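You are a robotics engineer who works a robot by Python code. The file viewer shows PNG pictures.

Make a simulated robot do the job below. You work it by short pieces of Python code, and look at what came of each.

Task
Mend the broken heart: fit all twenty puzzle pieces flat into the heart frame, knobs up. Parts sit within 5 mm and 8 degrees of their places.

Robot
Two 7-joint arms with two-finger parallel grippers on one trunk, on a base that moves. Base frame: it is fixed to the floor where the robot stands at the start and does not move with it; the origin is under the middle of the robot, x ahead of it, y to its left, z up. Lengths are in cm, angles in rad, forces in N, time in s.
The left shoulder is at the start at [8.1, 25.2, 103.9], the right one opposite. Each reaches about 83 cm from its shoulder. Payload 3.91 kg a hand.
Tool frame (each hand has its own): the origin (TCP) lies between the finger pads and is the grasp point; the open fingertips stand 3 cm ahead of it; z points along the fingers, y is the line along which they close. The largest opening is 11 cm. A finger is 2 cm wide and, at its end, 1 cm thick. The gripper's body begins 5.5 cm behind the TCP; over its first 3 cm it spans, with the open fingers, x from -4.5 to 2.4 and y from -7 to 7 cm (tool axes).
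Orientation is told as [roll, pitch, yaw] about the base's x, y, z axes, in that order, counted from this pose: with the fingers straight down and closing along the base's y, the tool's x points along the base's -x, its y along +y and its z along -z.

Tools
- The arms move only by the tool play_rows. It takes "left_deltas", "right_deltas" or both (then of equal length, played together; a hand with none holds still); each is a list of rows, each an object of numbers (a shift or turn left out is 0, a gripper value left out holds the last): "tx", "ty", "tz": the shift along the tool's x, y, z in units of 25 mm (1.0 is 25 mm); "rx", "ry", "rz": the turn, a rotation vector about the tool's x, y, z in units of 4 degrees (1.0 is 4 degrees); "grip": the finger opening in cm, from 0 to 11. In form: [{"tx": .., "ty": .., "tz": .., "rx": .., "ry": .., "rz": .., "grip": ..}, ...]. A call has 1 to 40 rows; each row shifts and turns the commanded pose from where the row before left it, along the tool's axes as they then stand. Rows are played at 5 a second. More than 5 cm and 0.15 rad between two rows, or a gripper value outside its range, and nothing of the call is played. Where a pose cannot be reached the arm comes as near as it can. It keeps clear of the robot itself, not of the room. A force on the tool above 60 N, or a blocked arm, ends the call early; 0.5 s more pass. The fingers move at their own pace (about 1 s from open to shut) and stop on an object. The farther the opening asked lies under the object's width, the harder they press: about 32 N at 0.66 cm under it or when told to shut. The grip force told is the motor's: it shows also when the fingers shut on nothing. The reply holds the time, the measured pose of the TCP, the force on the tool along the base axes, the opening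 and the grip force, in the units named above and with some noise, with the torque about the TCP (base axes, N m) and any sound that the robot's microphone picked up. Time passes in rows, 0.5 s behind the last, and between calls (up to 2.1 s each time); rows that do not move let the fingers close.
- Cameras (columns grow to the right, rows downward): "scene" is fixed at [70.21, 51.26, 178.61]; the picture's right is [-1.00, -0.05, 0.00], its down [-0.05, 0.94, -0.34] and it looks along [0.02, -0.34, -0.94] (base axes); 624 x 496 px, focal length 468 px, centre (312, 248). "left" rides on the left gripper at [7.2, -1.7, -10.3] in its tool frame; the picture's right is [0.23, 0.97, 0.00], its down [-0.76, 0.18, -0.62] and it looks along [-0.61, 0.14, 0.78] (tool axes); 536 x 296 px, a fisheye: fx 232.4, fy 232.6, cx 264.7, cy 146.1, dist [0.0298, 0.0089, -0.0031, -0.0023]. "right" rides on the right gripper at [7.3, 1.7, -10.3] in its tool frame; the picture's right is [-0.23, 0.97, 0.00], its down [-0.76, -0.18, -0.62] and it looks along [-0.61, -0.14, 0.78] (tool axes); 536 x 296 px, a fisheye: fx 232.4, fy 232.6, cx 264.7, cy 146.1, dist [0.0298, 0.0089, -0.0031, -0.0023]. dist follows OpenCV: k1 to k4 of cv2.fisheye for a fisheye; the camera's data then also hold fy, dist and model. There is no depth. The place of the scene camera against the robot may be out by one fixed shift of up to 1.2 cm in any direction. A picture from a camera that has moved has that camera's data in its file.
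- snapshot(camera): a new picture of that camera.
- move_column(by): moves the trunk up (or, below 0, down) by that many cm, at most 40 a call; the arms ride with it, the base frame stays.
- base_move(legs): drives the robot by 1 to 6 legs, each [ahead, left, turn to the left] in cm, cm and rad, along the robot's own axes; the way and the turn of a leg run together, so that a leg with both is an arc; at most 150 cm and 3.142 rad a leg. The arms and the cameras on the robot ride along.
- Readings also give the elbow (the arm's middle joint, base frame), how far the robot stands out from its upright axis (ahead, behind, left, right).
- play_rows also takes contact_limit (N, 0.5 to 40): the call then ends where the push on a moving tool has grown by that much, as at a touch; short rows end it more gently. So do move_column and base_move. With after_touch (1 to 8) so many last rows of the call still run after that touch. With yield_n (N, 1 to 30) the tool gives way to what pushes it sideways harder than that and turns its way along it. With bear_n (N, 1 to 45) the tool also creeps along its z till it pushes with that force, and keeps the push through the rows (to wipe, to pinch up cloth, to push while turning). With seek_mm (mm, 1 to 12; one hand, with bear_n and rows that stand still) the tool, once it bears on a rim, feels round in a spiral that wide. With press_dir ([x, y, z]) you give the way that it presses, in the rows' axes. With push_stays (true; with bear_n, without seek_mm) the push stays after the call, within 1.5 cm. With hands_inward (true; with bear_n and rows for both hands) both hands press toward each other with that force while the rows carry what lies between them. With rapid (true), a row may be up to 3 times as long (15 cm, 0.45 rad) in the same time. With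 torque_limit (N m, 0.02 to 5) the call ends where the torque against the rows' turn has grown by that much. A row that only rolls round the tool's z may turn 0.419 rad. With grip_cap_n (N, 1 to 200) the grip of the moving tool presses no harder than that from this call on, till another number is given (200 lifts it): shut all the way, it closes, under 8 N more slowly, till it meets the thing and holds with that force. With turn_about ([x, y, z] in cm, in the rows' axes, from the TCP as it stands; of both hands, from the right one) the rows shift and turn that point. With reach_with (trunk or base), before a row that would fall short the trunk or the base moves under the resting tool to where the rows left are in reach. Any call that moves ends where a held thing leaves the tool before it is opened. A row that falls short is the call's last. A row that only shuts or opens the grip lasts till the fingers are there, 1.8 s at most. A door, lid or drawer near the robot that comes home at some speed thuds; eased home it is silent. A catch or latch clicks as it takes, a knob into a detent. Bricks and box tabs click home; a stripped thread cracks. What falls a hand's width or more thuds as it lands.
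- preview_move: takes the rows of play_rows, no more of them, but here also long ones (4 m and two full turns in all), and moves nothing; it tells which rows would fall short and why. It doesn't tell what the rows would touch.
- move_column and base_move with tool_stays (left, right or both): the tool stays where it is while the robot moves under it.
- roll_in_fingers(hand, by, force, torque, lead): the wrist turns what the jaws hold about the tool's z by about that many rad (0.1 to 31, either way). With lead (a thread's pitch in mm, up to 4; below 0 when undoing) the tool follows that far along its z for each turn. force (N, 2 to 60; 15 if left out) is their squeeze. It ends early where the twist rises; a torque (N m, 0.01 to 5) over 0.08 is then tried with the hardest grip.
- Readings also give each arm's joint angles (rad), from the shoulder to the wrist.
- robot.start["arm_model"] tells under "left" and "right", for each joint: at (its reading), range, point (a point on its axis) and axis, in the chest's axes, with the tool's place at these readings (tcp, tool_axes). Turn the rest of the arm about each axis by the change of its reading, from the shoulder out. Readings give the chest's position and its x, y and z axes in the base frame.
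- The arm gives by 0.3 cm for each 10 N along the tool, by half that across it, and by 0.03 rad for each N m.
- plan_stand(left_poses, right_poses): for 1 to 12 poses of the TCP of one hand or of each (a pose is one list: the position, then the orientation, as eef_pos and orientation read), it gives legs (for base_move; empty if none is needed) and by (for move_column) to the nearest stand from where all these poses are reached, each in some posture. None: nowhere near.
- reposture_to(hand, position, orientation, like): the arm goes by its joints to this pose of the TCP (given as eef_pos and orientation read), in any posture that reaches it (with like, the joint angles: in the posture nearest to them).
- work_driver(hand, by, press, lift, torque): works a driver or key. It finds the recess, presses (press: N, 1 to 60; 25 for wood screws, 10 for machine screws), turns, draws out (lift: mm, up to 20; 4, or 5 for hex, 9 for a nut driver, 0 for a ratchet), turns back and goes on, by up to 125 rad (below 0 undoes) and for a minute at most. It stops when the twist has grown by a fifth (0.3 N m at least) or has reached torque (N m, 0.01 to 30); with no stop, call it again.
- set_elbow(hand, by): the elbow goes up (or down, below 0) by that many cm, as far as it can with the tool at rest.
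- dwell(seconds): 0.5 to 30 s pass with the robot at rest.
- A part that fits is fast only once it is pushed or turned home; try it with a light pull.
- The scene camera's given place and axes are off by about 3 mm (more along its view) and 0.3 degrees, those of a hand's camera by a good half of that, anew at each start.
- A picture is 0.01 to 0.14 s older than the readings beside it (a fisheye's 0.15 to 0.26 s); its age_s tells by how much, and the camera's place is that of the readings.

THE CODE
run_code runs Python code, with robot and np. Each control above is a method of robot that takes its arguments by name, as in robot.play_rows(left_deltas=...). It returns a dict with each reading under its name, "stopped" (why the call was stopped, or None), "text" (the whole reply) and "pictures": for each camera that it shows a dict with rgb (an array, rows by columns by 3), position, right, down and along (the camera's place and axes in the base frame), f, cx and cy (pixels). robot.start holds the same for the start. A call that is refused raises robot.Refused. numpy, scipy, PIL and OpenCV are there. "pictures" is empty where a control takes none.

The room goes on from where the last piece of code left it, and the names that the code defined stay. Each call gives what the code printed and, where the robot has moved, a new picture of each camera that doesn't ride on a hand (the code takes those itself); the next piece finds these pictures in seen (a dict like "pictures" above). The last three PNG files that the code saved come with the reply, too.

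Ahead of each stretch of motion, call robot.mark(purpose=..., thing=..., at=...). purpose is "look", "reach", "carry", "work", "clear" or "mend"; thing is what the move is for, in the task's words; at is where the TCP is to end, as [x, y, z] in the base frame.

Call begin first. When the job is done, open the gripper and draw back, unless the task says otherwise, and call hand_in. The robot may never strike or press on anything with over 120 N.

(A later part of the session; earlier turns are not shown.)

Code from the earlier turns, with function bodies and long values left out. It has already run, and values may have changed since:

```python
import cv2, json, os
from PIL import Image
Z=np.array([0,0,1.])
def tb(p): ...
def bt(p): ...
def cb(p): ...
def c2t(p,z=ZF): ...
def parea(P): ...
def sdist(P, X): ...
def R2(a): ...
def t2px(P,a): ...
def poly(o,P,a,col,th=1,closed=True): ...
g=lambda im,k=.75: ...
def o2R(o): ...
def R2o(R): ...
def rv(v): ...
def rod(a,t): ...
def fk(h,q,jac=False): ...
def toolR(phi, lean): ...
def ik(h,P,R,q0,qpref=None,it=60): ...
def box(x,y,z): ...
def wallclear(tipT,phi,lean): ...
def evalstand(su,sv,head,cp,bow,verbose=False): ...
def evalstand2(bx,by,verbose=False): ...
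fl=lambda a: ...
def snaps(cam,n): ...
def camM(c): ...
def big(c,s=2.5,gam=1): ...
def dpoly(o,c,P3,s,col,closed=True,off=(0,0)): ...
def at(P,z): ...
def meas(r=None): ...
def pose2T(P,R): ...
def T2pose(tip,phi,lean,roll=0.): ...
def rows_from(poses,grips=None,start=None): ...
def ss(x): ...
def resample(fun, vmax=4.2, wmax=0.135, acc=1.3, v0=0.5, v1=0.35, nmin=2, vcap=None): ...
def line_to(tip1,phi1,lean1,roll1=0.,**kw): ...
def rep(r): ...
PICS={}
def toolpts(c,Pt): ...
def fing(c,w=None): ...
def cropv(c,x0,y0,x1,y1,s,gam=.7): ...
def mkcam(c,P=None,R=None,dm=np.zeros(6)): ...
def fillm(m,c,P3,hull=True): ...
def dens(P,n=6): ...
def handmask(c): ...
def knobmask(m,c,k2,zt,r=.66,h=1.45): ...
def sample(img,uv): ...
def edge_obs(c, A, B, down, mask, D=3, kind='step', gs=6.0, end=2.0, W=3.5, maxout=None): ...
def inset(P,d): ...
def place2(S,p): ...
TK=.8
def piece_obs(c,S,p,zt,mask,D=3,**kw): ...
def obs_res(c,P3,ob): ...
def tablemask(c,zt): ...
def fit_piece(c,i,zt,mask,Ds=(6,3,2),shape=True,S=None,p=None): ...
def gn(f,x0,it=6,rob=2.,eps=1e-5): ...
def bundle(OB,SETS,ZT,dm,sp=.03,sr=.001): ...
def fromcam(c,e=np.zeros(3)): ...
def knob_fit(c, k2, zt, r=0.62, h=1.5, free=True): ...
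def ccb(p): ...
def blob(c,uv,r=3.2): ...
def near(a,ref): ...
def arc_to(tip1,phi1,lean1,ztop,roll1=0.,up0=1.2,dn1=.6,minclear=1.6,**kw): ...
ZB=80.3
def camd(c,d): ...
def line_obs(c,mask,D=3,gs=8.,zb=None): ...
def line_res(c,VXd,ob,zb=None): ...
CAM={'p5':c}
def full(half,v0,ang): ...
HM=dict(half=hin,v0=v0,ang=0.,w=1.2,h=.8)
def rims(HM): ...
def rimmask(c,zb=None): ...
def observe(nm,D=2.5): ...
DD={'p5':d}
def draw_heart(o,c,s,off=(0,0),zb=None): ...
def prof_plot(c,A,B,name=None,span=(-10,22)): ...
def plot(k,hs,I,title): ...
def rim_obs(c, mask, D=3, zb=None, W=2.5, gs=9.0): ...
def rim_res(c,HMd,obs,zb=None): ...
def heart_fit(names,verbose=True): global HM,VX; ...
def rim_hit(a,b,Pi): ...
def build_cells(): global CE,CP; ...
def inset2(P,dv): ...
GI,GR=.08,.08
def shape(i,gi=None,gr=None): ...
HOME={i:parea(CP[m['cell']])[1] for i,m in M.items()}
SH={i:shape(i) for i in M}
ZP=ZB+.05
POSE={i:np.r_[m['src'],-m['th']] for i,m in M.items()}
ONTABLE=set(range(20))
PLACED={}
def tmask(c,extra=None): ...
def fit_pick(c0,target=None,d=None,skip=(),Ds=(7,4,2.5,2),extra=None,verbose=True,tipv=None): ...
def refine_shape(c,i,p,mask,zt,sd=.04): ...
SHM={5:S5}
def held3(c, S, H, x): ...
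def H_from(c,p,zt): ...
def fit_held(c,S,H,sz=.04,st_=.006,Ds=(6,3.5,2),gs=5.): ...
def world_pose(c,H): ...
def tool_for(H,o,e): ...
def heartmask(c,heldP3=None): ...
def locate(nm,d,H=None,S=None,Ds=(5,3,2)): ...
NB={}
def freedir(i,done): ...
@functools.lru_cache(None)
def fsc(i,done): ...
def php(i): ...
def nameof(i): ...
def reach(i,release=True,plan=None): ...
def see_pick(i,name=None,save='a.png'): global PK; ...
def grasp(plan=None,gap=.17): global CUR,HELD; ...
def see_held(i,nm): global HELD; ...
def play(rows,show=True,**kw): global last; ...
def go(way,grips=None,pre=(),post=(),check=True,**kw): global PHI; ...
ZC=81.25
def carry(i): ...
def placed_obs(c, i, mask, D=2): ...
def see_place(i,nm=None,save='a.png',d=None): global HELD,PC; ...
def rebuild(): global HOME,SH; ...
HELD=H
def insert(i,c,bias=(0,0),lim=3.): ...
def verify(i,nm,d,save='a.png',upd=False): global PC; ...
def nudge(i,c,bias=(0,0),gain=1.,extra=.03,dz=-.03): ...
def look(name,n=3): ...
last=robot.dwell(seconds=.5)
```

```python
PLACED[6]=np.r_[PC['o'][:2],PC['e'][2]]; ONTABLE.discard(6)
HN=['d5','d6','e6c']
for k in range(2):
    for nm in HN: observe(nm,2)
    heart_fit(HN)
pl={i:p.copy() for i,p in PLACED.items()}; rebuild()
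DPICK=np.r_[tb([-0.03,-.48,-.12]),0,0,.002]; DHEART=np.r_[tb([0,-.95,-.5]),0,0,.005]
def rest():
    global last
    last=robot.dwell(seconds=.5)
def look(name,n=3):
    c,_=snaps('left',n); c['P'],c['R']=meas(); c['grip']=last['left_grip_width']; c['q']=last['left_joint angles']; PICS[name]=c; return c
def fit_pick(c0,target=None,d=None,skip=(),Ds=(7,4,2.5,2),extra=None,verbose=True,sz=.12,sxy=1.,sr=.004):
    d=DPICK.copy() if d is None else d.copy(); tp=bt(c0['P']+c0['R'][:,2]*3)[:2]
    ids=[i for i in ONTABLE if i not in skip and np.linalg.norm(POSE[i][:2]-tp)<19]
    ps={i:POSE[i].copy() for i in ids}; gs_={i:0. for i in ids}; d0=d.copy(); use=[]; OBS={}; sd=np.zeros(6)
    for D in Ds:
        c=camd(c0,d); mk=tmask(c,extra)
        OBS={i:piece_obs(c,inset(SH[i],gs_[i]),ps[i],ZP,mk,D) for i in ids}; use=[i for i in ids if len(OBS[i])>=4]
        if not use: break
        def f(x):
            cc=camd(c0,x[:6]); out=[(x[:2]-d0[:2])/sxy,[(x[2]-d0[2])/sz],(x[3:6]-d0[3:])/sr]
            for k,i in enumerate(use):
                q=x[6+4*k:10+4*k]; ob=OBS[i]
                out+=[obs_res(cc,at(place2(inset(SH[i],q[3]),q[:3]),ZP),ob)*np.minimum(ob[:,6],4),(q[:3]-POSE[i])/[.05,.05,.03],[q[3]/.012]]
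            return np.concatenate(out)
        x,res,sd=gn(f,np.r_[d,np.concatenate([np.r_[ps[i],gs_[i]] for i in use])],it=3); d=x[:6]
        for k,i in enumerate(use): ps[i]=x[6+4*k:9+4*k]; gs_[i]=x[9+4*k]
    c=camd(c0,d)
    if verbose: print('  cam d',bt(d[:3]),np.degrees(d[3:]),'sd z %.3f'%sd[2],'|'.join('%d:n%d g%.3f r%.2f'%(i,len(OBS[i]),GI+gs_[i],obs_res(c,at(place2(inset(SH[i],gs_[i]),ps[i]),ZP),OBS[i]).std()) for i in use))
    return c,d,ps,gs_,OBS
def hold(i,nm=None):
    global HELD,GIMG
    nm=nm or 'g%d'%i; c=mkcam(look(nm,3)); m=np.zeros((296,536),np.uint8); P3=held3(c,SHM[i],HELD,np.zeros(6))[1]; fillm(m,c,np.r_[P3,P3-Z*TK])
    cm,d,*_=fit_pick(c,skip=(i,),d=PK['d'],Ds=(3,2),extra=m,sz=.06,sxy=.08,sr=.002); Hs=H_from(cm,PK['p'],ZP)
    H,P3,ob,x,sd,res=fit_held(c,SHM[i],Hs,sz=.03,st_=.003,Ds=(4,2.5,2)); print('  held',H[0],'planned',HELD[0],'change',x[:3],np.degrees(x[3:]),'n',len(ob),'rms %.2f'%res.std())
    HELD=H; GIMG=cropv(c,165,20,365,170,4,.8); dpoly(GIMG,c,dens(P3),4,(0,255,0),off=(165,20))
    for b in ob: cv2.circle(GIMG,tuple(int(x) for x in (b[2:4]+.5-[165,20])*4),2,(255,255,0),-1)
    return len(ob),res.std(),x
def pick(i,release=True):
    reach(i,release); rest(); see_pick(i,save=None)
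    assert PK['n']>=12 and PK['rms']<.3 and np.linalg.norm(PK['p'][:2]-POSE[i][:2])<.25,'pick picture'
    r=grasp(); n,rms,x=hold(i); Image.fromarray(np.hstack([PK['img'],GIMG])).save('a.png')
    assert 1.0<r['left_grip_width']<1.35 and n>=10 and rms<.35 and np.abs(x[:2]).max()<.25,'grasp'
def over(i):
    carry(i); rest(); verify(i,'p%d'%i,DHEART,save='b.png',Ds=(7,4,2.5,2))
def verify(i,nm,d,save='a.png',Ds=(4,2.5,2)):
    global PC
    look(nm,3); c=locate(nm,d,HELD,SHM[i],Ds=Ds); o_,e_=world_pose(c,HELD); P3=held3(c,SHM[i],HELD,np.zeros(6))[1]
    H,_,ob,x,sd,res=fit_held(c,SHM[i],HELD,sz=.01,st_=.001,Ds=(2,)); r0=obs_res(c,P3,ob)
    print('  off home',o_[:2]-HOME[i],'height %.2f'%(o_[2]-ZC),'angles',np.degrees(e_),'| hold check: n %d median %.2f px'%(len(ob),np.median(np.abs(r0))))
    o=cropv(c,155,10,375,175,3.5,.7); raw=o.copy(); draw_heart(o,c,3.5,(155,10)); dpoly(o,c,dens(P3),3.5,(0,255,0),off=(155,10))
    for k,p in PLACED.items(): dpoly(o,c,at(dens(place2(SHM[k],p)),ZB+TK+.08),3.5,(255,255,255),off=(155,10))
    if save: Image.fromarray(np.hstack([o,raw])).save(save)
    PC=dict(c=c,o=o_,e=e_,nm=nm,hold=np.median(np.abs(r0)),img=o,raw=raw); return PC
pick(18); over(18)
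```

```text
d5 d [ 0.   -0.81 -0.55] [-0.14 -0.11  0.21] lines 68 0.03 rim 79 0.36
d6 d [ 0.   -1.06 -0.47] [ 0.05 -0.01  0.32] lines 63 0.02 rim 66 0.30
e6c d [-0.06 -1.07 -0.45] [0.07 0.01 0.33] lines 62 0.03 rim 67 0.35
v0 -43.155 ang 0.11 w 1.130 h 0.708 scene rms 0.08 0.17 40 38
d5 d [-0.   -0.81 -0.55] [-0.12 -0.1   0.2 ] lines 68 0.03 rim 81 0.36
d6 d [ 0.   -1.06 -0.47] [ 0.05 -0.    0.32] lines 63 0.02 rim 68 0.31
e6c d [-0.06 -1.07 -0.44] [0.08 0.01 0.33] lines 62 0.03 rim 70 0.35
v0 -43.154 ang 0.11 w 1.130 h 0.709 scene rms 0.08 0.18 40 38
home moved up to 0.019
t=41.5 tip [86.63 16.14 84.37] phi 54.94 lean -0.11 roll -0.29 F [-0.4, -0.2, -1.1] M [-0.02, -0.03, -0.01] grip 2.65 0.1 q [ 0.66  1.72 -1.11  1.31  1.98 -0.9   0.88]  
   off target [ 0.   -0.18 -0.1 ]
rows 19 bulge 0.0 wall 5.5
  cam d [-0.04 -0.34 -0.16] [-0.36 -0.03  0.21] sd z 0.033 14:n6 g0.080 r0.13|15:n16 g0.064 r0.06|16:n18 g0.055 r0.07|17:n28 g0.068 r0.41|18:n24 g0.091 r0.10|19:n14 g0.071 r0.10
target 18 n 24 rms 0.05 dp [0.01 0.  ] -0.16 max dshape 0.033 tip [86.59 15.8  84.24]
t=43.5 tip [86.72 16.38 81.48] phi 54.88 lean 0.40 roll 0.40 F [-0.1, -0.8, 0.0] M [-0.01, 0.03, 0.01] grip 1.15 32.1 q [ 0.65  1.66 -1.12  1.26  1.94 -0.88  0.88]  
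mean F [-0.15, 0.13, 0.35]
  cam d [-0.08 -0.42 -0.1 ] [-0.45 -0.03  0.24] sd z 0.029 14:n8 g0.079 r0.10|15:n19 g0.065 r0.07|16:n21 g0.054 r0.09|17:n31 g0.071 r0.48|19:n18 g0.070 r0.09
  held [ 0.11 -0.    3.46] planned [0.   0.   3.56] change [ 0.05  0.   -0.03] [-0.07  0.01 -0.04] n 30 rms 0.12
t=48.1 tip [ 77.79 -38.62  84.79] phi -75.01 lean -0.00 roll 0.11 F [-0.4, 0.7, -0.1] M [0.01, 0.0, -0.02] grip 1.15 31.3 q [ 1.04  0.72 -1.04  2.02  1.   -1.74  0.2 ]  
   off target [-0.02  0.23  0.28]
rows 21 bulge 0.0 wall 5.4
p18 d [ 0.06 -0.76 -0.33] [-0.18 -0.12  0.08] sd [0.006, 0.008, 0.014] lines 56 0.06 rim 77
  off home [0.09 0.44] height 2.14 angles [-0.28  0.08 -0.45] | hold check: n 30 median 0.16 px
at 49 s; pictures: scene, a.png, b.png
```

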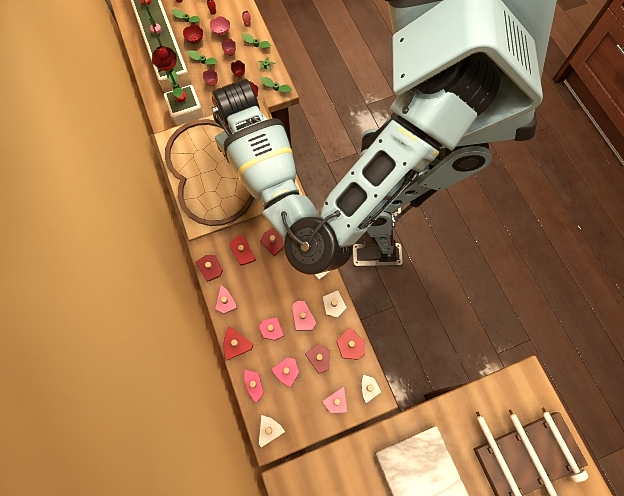

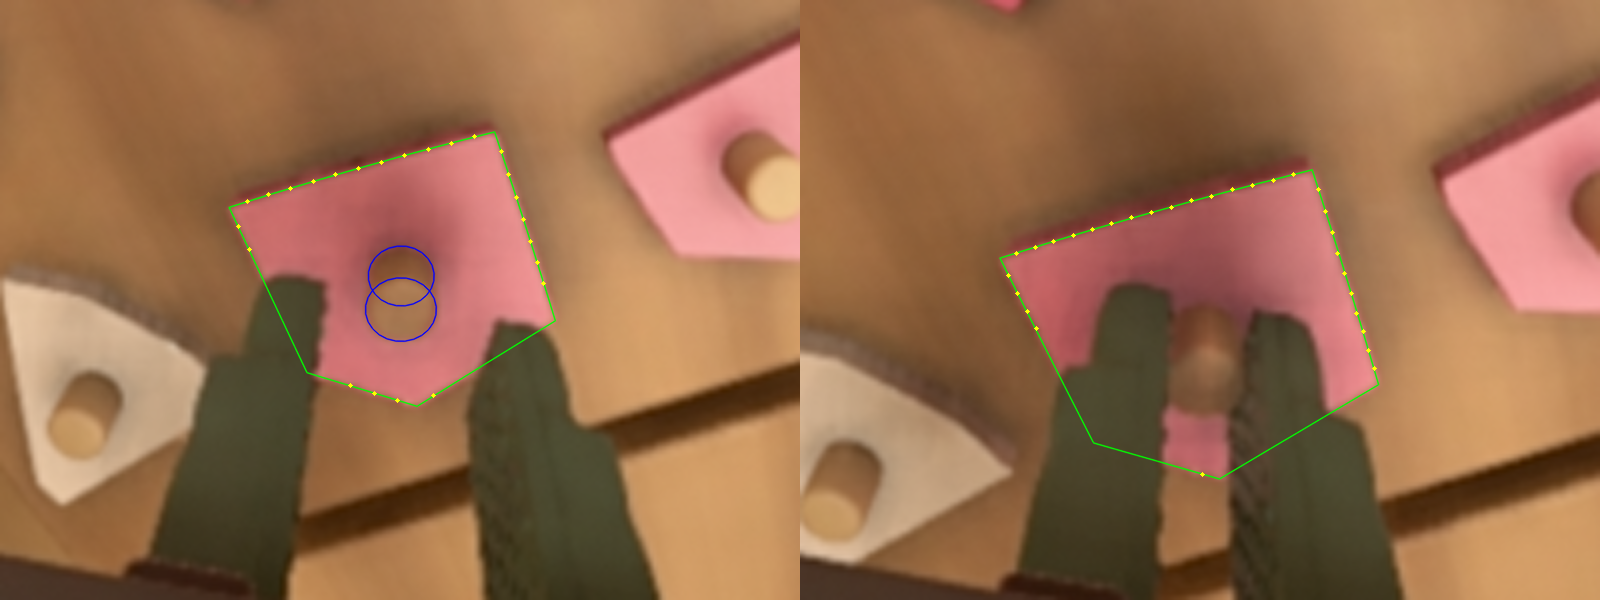

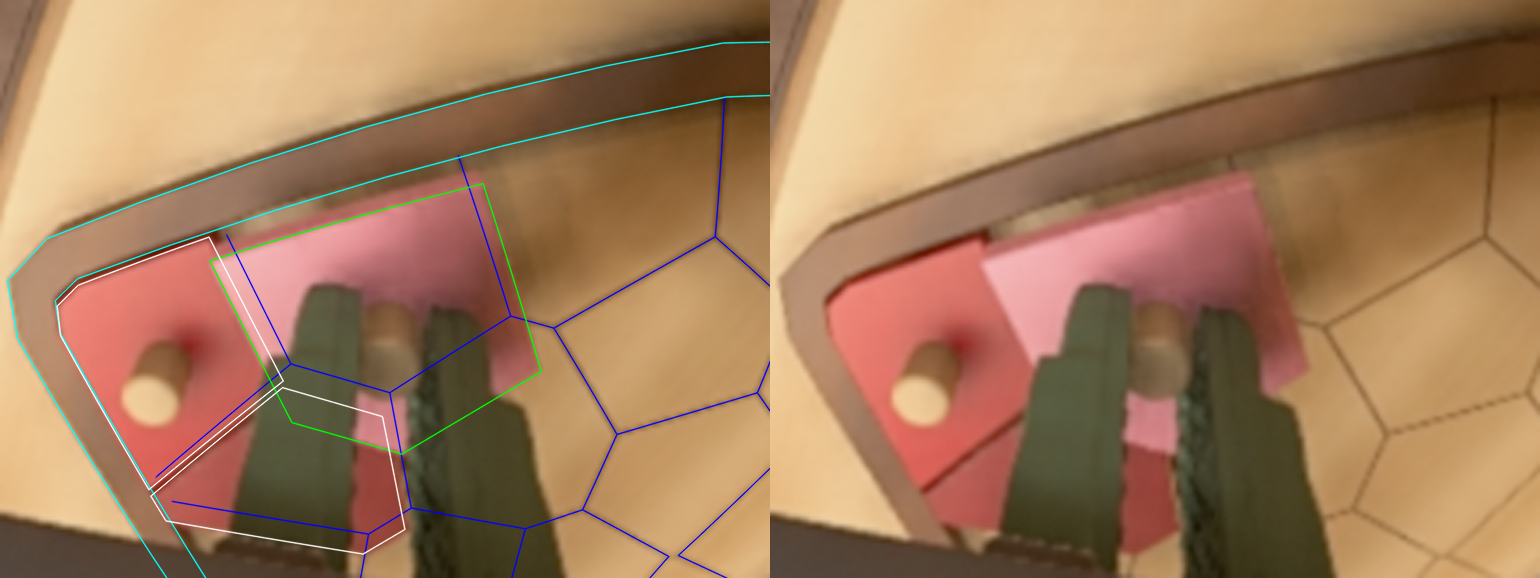

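```python
def put(i,save='c.png'):
    fd,sc=freedir(i,set(PLACED)); d=DD[PC['nm']]; assert PC['hold']<1.2
    r=insert(i,PC['c'],bias=-fd*.02*(sc>.1))
    if not r['stopped']: rest()
    verify(i,'d%d'%i,d,save=save)
    ok=abs(PC['o'][2]-ZC)<.18 and np.linalg.norm(PC['o'][:2]-HOME[i])<.13 and abs(PC['e'][2])<.02
    print('  OK' if ok else '  CHECK'); return ok
def done(i):
    PLACED[i]=np.r_[PC['o'][:2],PC['e'][2]]; ONTABLE.discard(i)
ok=put(18)
```

```text
t=50.8 tip [ 77.66 -39.28  82.85] phi -74.49 lean -0.00 roll 0.23 F [0.8, 0.9, 0.2] M [-0.01, -0.01, 0.01] grip 1.15 32.0 q [ 1.02  0.7  -1.07  1.98  0.95 -1.7   0.2 ] STOP: stopped in row 8 (left hand): the force on the tool changed by as much as was asked; the commanded pose now lies on the row's line, as far along as the tool got 
d18 d [ 0.   -0.7  -0.49] [-0.24 -0.08  0.06] sd [0.006, 0.006, 0.012] lines 59 0.04 rim 78
  off home [-0.07 -0.14] height 0.05 angles [-0.29  0.04  0.04] | hold check: n 30 median 0.22 px
  CHECK
at 51 s; pictures: scene, c.png
```

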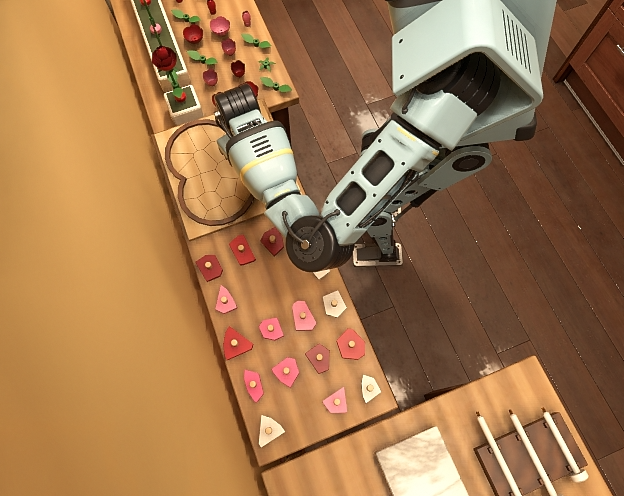

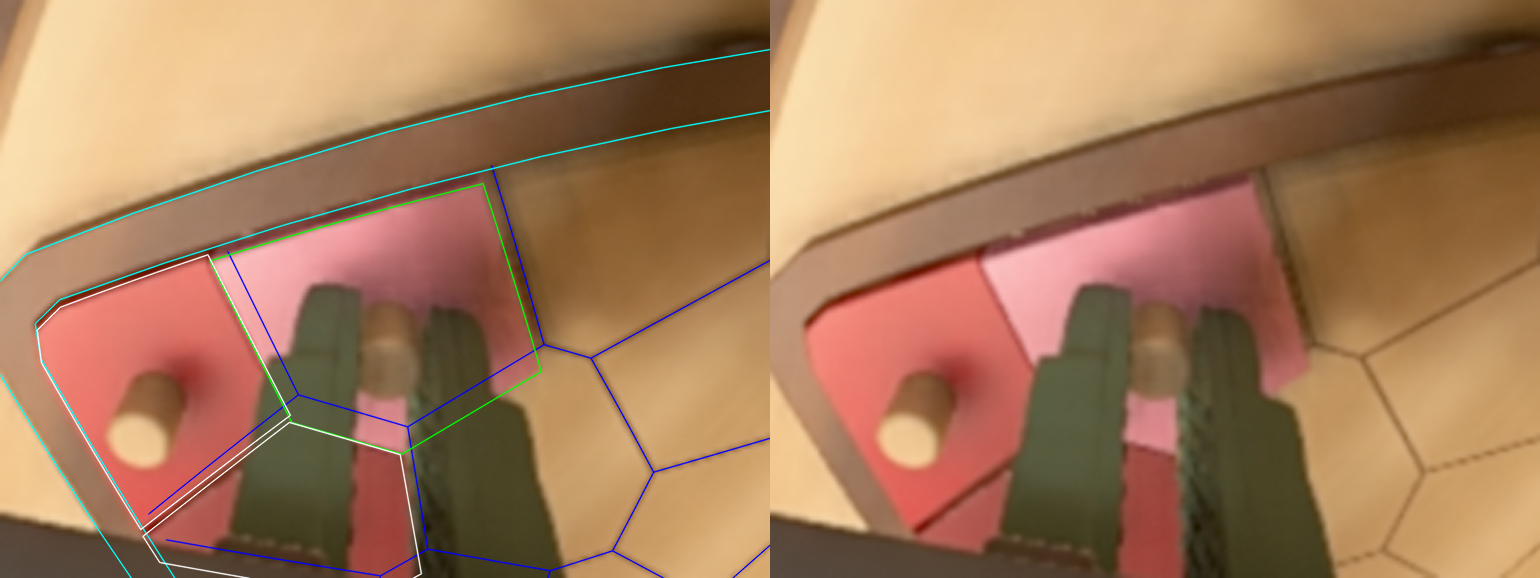

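```python
done(18)
def lower(i,c,hs,ks,bias=(0,0),lim=3.):
    o_,e_=world_pose(c,HELD); fd,sc=freedir(i,set(PLACED)); off=fd*min(.14,.07/max(sc,.3))*(sc>.1); home=HOME[i]+bias
    poses=[tool_for(HELD,[*(home+off*k),ZC+h],[e_[0]*.5,e_[1]*.5,0]) for h,k in zip(hs,ks) if h<o_[2]-ZC-.05]
    return play(rows_from(poses,start=(c['P'],c['R'])),contact_limit=lim)
def centre(i):
    # the spot with the most even room between the rim and the pieces as they really lie
    Pi=rims(HM)[0]; S=SHM[i]; rows=[]
    for e,(k,n,L_) in enumerate(NB[i]):
        if L_<.8: continue
        if k==-1: rows.append((n,0.,1.5))
        elif k in PLACED:
            A,B=place2(S,np.r_[HOME[i],0])[[e,(e+1)%len(S)]]; mid=(A+B)/2-HOME[k]; p=PLACED[k]
            rows.append((n,float(n@(p[:2]-HOME[k]+p[2]*np.array([-mid[1],mid[0]]))),1.))
    A=np.array([r[0]*r[2] for r in rows]+[[.6,0],[0,.6]]); b=np.array([r[1]*r[2] for r in rows]+[0,0])
    return np.linalg.lstsq(A,b,rcond=None)[0]
def put(i,save='c.png',bias=None):
    fd,sc=freedir(i,set(PLACED)); assert PC['hold']<1.2
    bias=centre(i)-fd*.02*(sc>.1) if bias is None else bias; print('  bias',bias,'free',fd,'%.2f'%sc)
    h0=PC['o'][2]-ZC; r=lower(i,PC['c'],[(h0+1.1)/2,1.1],[1,1],bias); assert not r['stopped']
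    rest(); verify(i,'q%d'%i,DD[PC['nm']],save=None,Ds=(3,2))
    r=lower(i,PC['c'],[.93,.68,.45,.27,.15,.04,-.07,-.18,-.29],[1,1,.8,.3,0,0,0,0,0],bias)
    if not r['stopped']: rest()
    verify(i,'d%d'%i,DD[PC['nm']],save=save,Ds=(3,2))
    ok=abs(PC['o'][2]-ZC)<.18 and np.linalg.norm(PC['o'][:2]-HOME[i]-bias)<.13 and abs(PC['e'][2])<.02
    print('  OK' if ok else '  CHECK'); return ok
pick(0); over(0); ok=put(0)
```

```text
t=53.6 tip [ 72.51 -20.78  84.37] phi -75.01 lean 0.06 roll -0.11 F [0.2, -0.5, -0.3] M [0.02, 0.01, 0.02] grip 2.62 0.1 q [ 0.7   1.36 -0.94  2.39  1.04 -1.37  0.12]  
   off target [ 0.12 -0.15 -0.1 ]
rows 9 bulge 0.0 wall 14.2
  cam d [-0.12 -0.37 -0.09] [-0.02 -0.05  0.2 ] sd z 0.056 0:n24 g0.084 r0.12|1:n15 g0.081 r0.20|2:n18 g0.076 r0.11|4:n11 g0.078 r0.11
target 0 n 25 rms 0.08 dp [-0.02 -0.04] 0.55 max dshape 0.018 tip [ 72.36 -21.15  84.3 ]
t=55.6 tip [ 72.55 -20.69  81.68] phi -75.01 lean 0.17 roll 0.17 F [-0.8, -0.4, 0.1] M [-0.01, 0.02, 0.01] grip 1.15 32.4 q [ 0.66  1.33 -0.97  2.33  0.97 -1.32  0.12]  
mean F [0.0, -0.08, 0.15]
  cam d [-0.04 -0.42 -0.06] [-0.03 -0.06  0.23] sd z 0.043 1:n18 g0.080 r0.24|2:n13 g0.074 r0.04|4:n14 g0.080 r0.11
  held [0.04 0.03 3.59] planned [0.   0.   3.56] change [-0.19  0.05  0.08] [ 0.26 -0.05  0.02] n 27 rms 0.23
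t=60.6 tip [ 81.25 -34.7   84.45] phi 68.75 lean 0.17 roll 0.11 F [-1.0, 0.4, -0.1] M [0.06, 0.03, 0.01] grip 1.15 32.3 q [ 0.91  0.77 -0.84  1.98  0.96 -1.77  2.53]  
   off target [-0.06  0.08 -0.19]
rows 23 bulge 0.0 wall 10.6
p0 d [-0.04 -0.92 -0.4 ] [0.22 0.01 0.24] sd [0.006, 0.009, 0.015] lines 59 0.09 rim 40
  off home [-0.01  0.13] height 1.62 angles [ 0.07 -0.11 -0.06] | hold check: n 27 median 0.59 px
  bias [-0.1  -0.08] free [1.   0.05] 0.67
t=62.0 tip [ 81.22 -34.91  84.03] phi 68.75 lean 0.17 roll 0.11 F [0.6, 0.1, -0.4] M [0.0, 0.02, 0.0] grip 1.15 32.1 q [ 0.91  0.76 -0.85  1.97  0.95 -1.76  2.52]  
q0 d [ 0.03 -0.89 -0.38] [0.21 0.01 0.24] sd [0.006, 0.008, 0.014] lines 58 0.09 rim 45
  off home [ 0.03 -0.08] height 1.21 angles [ 0.06 -0.11 -0.07] | hold check: n 27 median 0.35 px
t=64.4 tip [ 81.27 -35.04  82.9 ] phi 68.75 lean 0.17 roll 0.11 F [0.0, -0.2, 0.0] M [-0.02, 0.01, 0.01] grip 1.15 32.0 q [ 0.9   0.75 -0.86  1.95  0.93 -1.74  2.52] STOP: stopped in row 7 (left hand): the force on the tool changed by as much as was asked; the commanded pose now lies on the row's line, as far along as the tool got 
d0 d [-0.05 -0.85 -0.46] [ 0.18 -0.07  0.23] sd [0.004, 0.008, 0.012] lines 59 0.09 rim 43
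  off home [ 0.   -0.16] height -0.01 angles [ 0.   -0.17 -0.08] | hold check: n 27 median 0.31 px
  OK
at 64 s; pictures: scene, a.png, b.png, c.png
```

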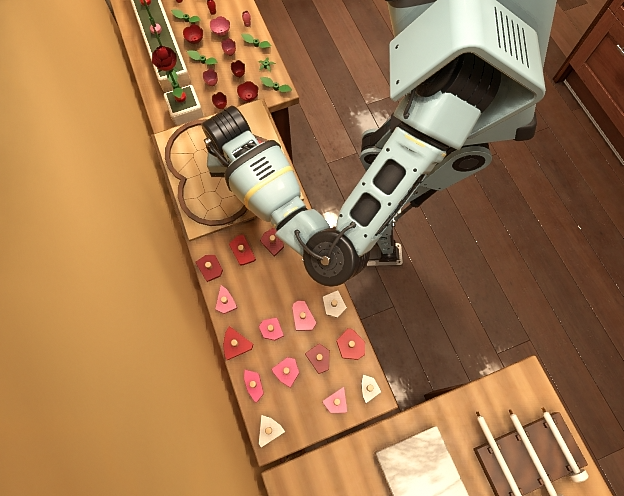

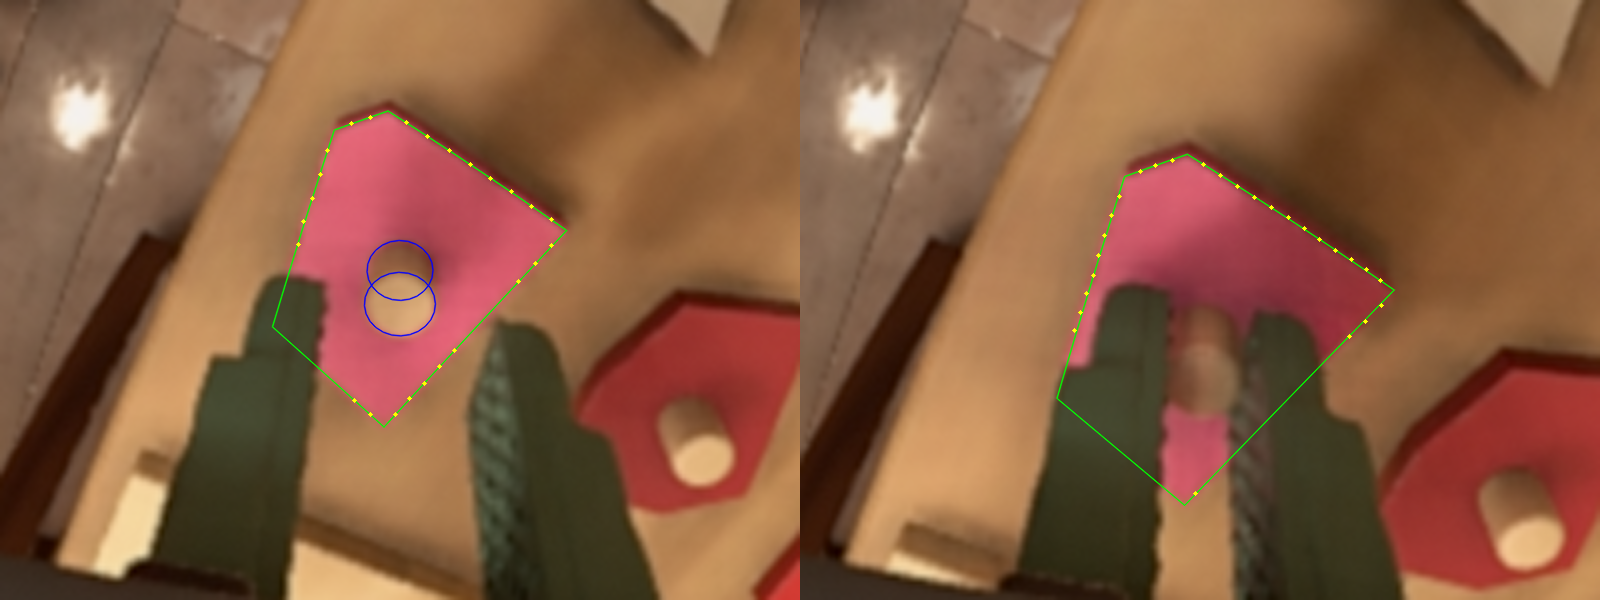

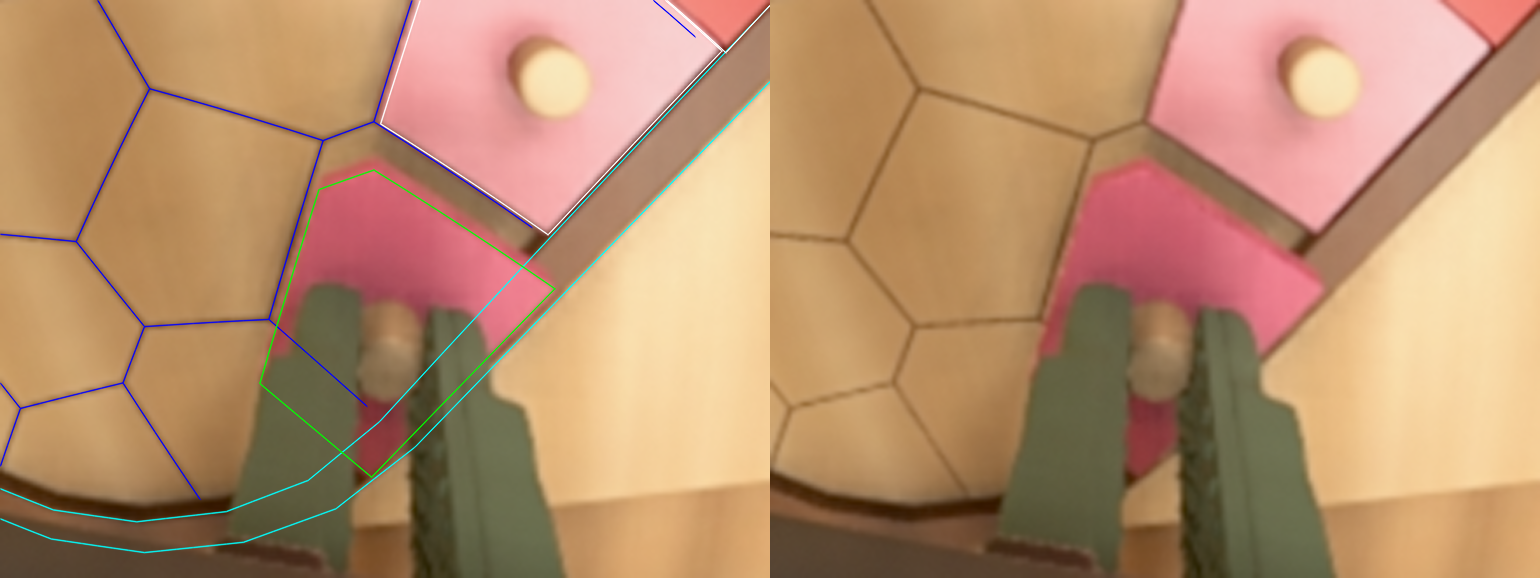

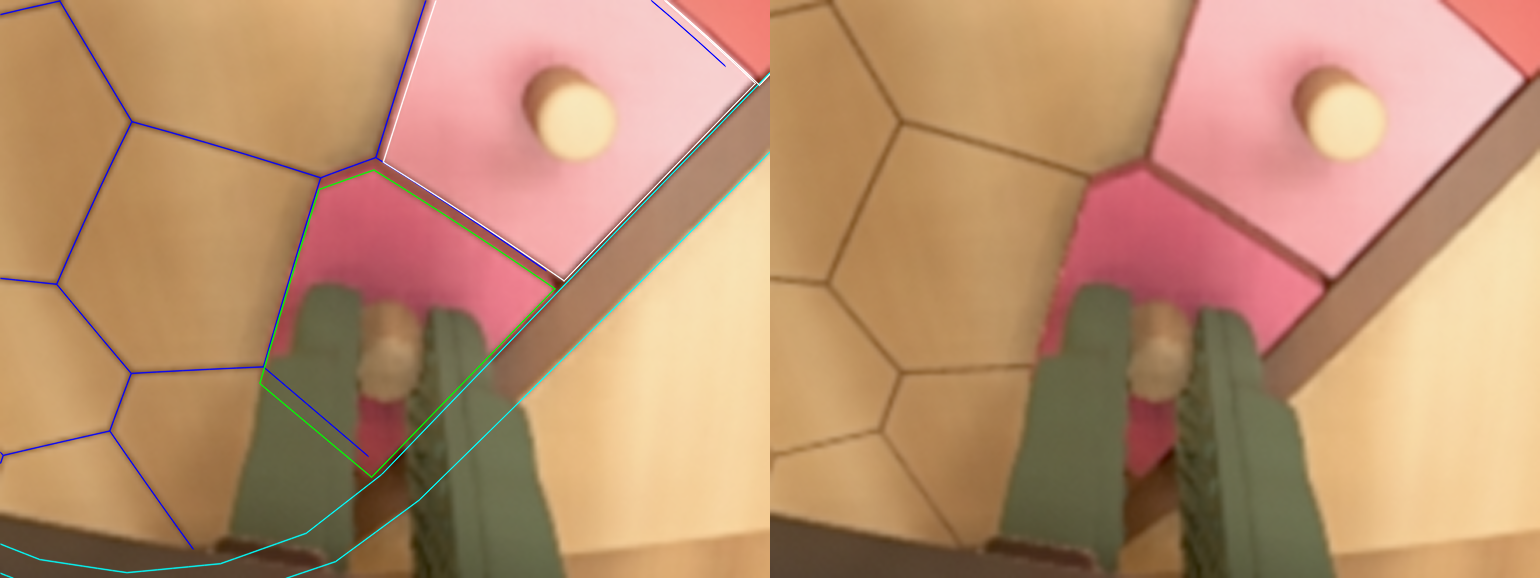

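```python
def pack(i,mg=.045):
    # place that keeps a little room to the rim and to the pieces laid, and leaves most for the empty cells
    S=SHM[i]; con=[]; free=[]
    for e,(k,n,L_) in enumerate(NB[i]):
        if k==-1: con.append((n,GR-mg*.8))
        elif k in PLACED:
            A,B=(HOME[i]+S)[[e,(e+1)%len(S)]]; p=PLACED[k]
            con.append((n,2*GI-mg*1.5+min(float(n@(p[:2]-HOME[k]+p[2]*np.array([-(X-HOME[k])[1],(X-HOME[k])[0]]))) for X in (A,B))))
        elif L_>.8: free.append(n)
    gx=np.arange(-.2,.201,.005); G=np.stack(np.meshgrid(gx,gx),-1).reshape(-1,2)
    cst=.6*(G**2).sum(1)+sum(np.clip(G@n+.07,0,None)**2 for n in free)+sum(30*np.clip(G@n-b,0,None)**2 for n,b in con)
    return G[cst.argmin()]
def slide(i,bias,h=-.04):
    c=PC['c']; o_,e_=world_pose(c,HELD); tgt=HOME[i]+bias; dv=tgt-o_[:2]; print('  slide',dv,'%.2f deg'%np.degrees(-e_[2]),'to',bias)
    h0=o_[2]-ZC; st_=[(1,max(h0,.08)),(1,h)] if h0>.05 else [(1,h0-.02)]
    if np.linalg.norm(dv)>.3: st_=[(.65,max(h0,.08))]+st_
    poses=[tool_for(HELD,[*(o_[:2]+dv*f_),ZC+hh],[e_[0],e_[1],0]) for f_,hh in st_]
    r=play(rows_from(poses,start=(c['P'],c['R']))); rest(); print('  F',last.get('left_mean force') or last['left_contact_force']); return r
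b=pack(0); slide(0,b); _=verify(0,'e0',DD['d0'],Ds=(3,2))
```

```text
slide [-0.05  0.17] 0.08 deg to [-0.05  0.02]
t=64.9 tip [ 81.09 -34.88  82.83] phi 68.75 lean 0.06 roll 0.00 F [1.1, -0.5, -0.1] M [-0.03, -0.03, 0.06] grip 1.15 32.3 q [ 0.89  0.76 -0.86  1.96  0.93 -1.74  2.52]  
  F [1.08, -1.05, -0.24]
e0 d [ 0.01 -0.88 -0.38] [ 0.23 -0.    0.23] sd [0.004, 0.008, 0.012] lines 60 0.10 rim 43
  off home [-0.1  -0.03] height 0.01 angles [-0.07 -0.19  0.04] | hold check: n 27 median 1.03 px
at 65 s; pictures: scene, a.png
```

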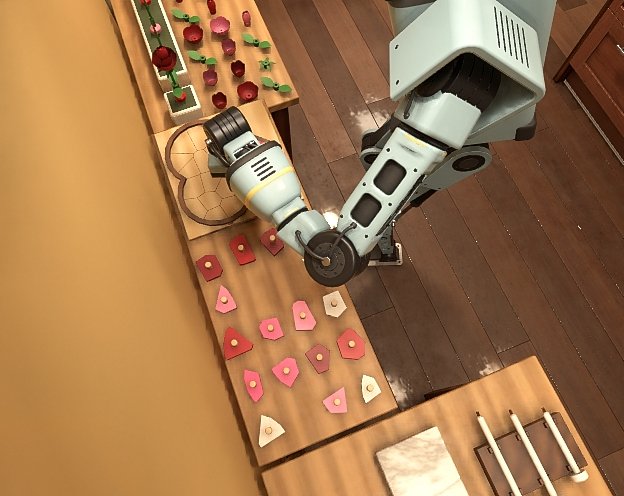

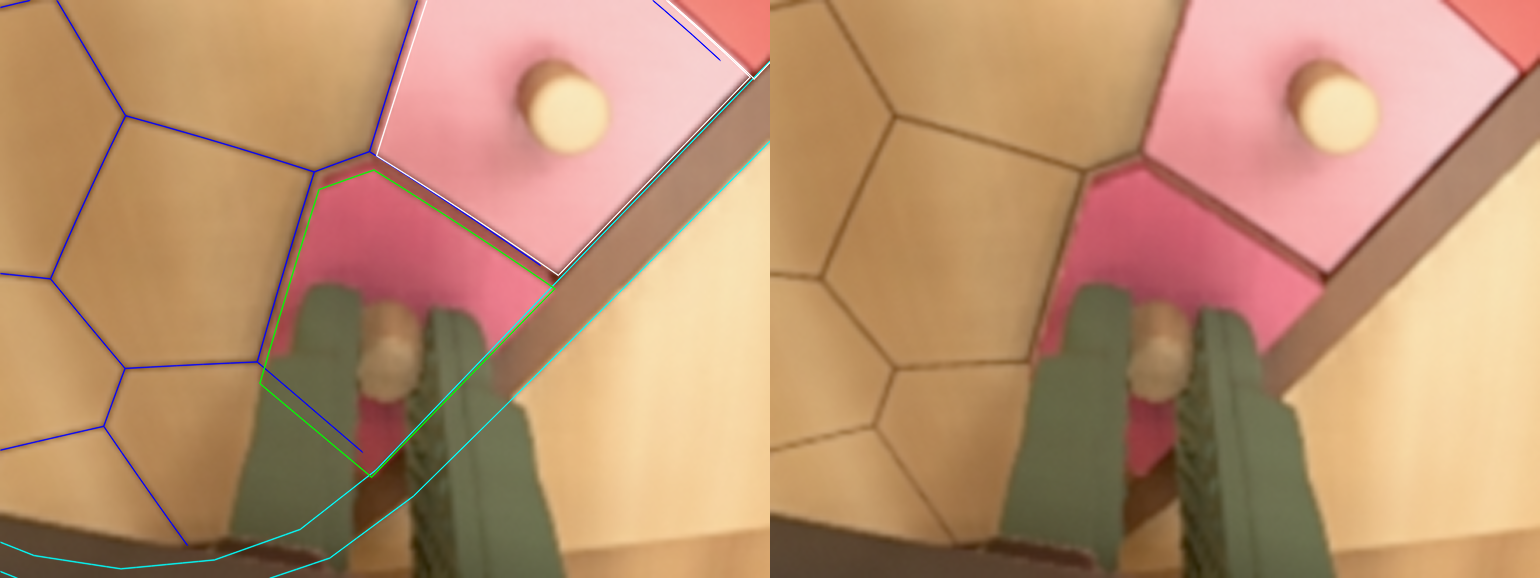

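```python
done(0)
def lower(i,c,hs,pos,lim=3.):
    o_,e_=world_pose(c,HELD)
    poses=[tool_for(HELD,[*(HOME[i]+pos),ZC+h],[e_[0]*.5,e_[1]*.5,0]) for h in hs if h<o_[2]-ZC-.05]
    return play(rows_from(poses,start=(c['P'],c['R'])),contact_limit=lim)
def put(i,save='c.png'):
    fd,sc=freedir(i,set(PLACED)); assert PC['hold']<1.2 and sc>.15
    entry=centre(i)+fd*min(.5,.15/sc); print('  entry',entry,'free %.2f'%sc); h0=PC['o'][2]-ZC
    r=lower(i,PC['c'],([h0-.3] if h0>1.55 else [])+[1.22,.95,.66,.38,.15],entry)
    rest(); verify(i,'q%d'%i,DD[PC['nm']],save=save,Ds=(4,2.5,2))
    assert PC['o'][2]-ZC<.4,'stuck high'
    b=pack(i); slide(i,b); verify(i,'d%d'%i,DD[PC['nm']],save=save,Ds=(4,2.5,2))
    ok=abs(PC['o'][2]-ZC)<.15 and np.linalg.norm(PC['o'][:2]-HOME[i]-b)<.11 and abs(PC['e'][2])<.02
    print('  OK' if ok else '  CHECK'); return ok
pick(4); over(4); ok=put(4)
```

```text
t=68.4 tip [ 72.29 -11.35  84.65] phi 79.69 lean -0.29 roll -0.11 F [-0.8, 0.3, 0.1] M [-0.02, 0.01, -0.01] grip 2.66 0.1 q [ 0.35  1.77 -0.8   2.37  1.12 -0.91  2.69]  
   off target [-0.09  0.1   0.18]
rows 10 bulge 0.0 wall 10.8
  cam d [-0.11 -0.54 -0.33] [-0.08 -0.08  0.12] sd z 0.055 2:n6 g0.082 r0.16|4:n23 g0.069 r0.09|8:n6 g0.079 r0.11
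target 4 n 23 rms 0.08 dp [-0.01  0.03] 0.13 max dshape 0.019 tip [ 72.19 -11.9   84.35]
t=70.5 tip [ 72.46 -11.31  81.67] phi 80.21 lean 0.17 roll 0.17 F [0.6, 0.9, -0.1] M [0.02, 0.0, 0.0] grip 1.13 32.1 q [ 0.32  1.67 -0.8   2.31  1.06 -0.94  2.69]  
mean F [0.09, 0.17, -0.14]
  cam d [-0.09 -0.57 -0.32] [-0.08 -0.08  0.1 ] sd z 0.057 2:n4 g0.079 r0.05
  held [ 0.07 -0.01  3.51] planned [0.   0.   3.56] change [-0.03  0.04 -0.11] [-0.11  0.01  0.03] n 27 rms 0.12
t=75.7 tip [ 79.98 -48.43  84.5 ] phi -72.03 lean 0.17 roll 0.29 F [0.0, -1.1, -0.1] M [-0.01, -0.03, 0.0] grip 1.13 32.4 q [ 1.21  0.45 -1.16  1.72  0.98 -1.72  0.26]  
   off target [ 0.13  0.04 -0.06]
rows 24 bulge 0.0 wall 12.0
p4 d [ 0.02 -0.83 -0.46] [-0.13 -0.17  0.28] sd [0.009, 0.006, 0.013] lines 75 0.11 rim 43
  off home [0.24 0.18] height 1.67 angles [-0.2  -0.32  0.02] | hold check: n 27 median 0.15 px
  entry [ 0.31 -0.1 ] free 0.50
t=77.8 tip [ 80.   -48.77  83.25] phi -71.91 lean 0.17 roll 0.34 F [-0.4, -0.4, -0.8] M [0.0, 0.0, 0.0] grip 1.13 32.1 q [ 1.19  0.44 -1.17  1.69  0.97 -1.69  0.25]  
q4 d [ 0.02 -0.76 -0.53] [-0.16 -0.22  0.27] sd [0.008, 0.004, 0.012] lines 79 0.10 rim 38
  off home [ 0.28 -0.11] height 0.36 angles [-0.25 -0.36  0.01] | hold check: n 27 median 0.20 px
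  slide [-0.33  0.13] -0.01 deg to [-0.05  0.02]
t=79.2 tip [ 79.69 -48.63  82.86] phi -71.91 lean -0.11 roll -0.06 F [-0.5, -0.1, 3.5] M [-0.01, -0.05, 0.02] grip 1.13 31.8 q [ 1.18  0.44 -1.17  1.69  0.97 -1.69  0.25]  
  F [0.34, 0.61, 2.85]
d4 d [ 0.08 -0.81 -0.44] [-0.15 -0.35  0.28] sd [0.008, 0.004, 0.012] lines 79 0.10 rim 37
  off home [-0.   -0.03] height 0.05 angles [-0.14 -0.01  0.02] | hold check: n 27 median 0.23 px
  OK
at 80 s; pictures: scene, a.png, b.png, c.png
```

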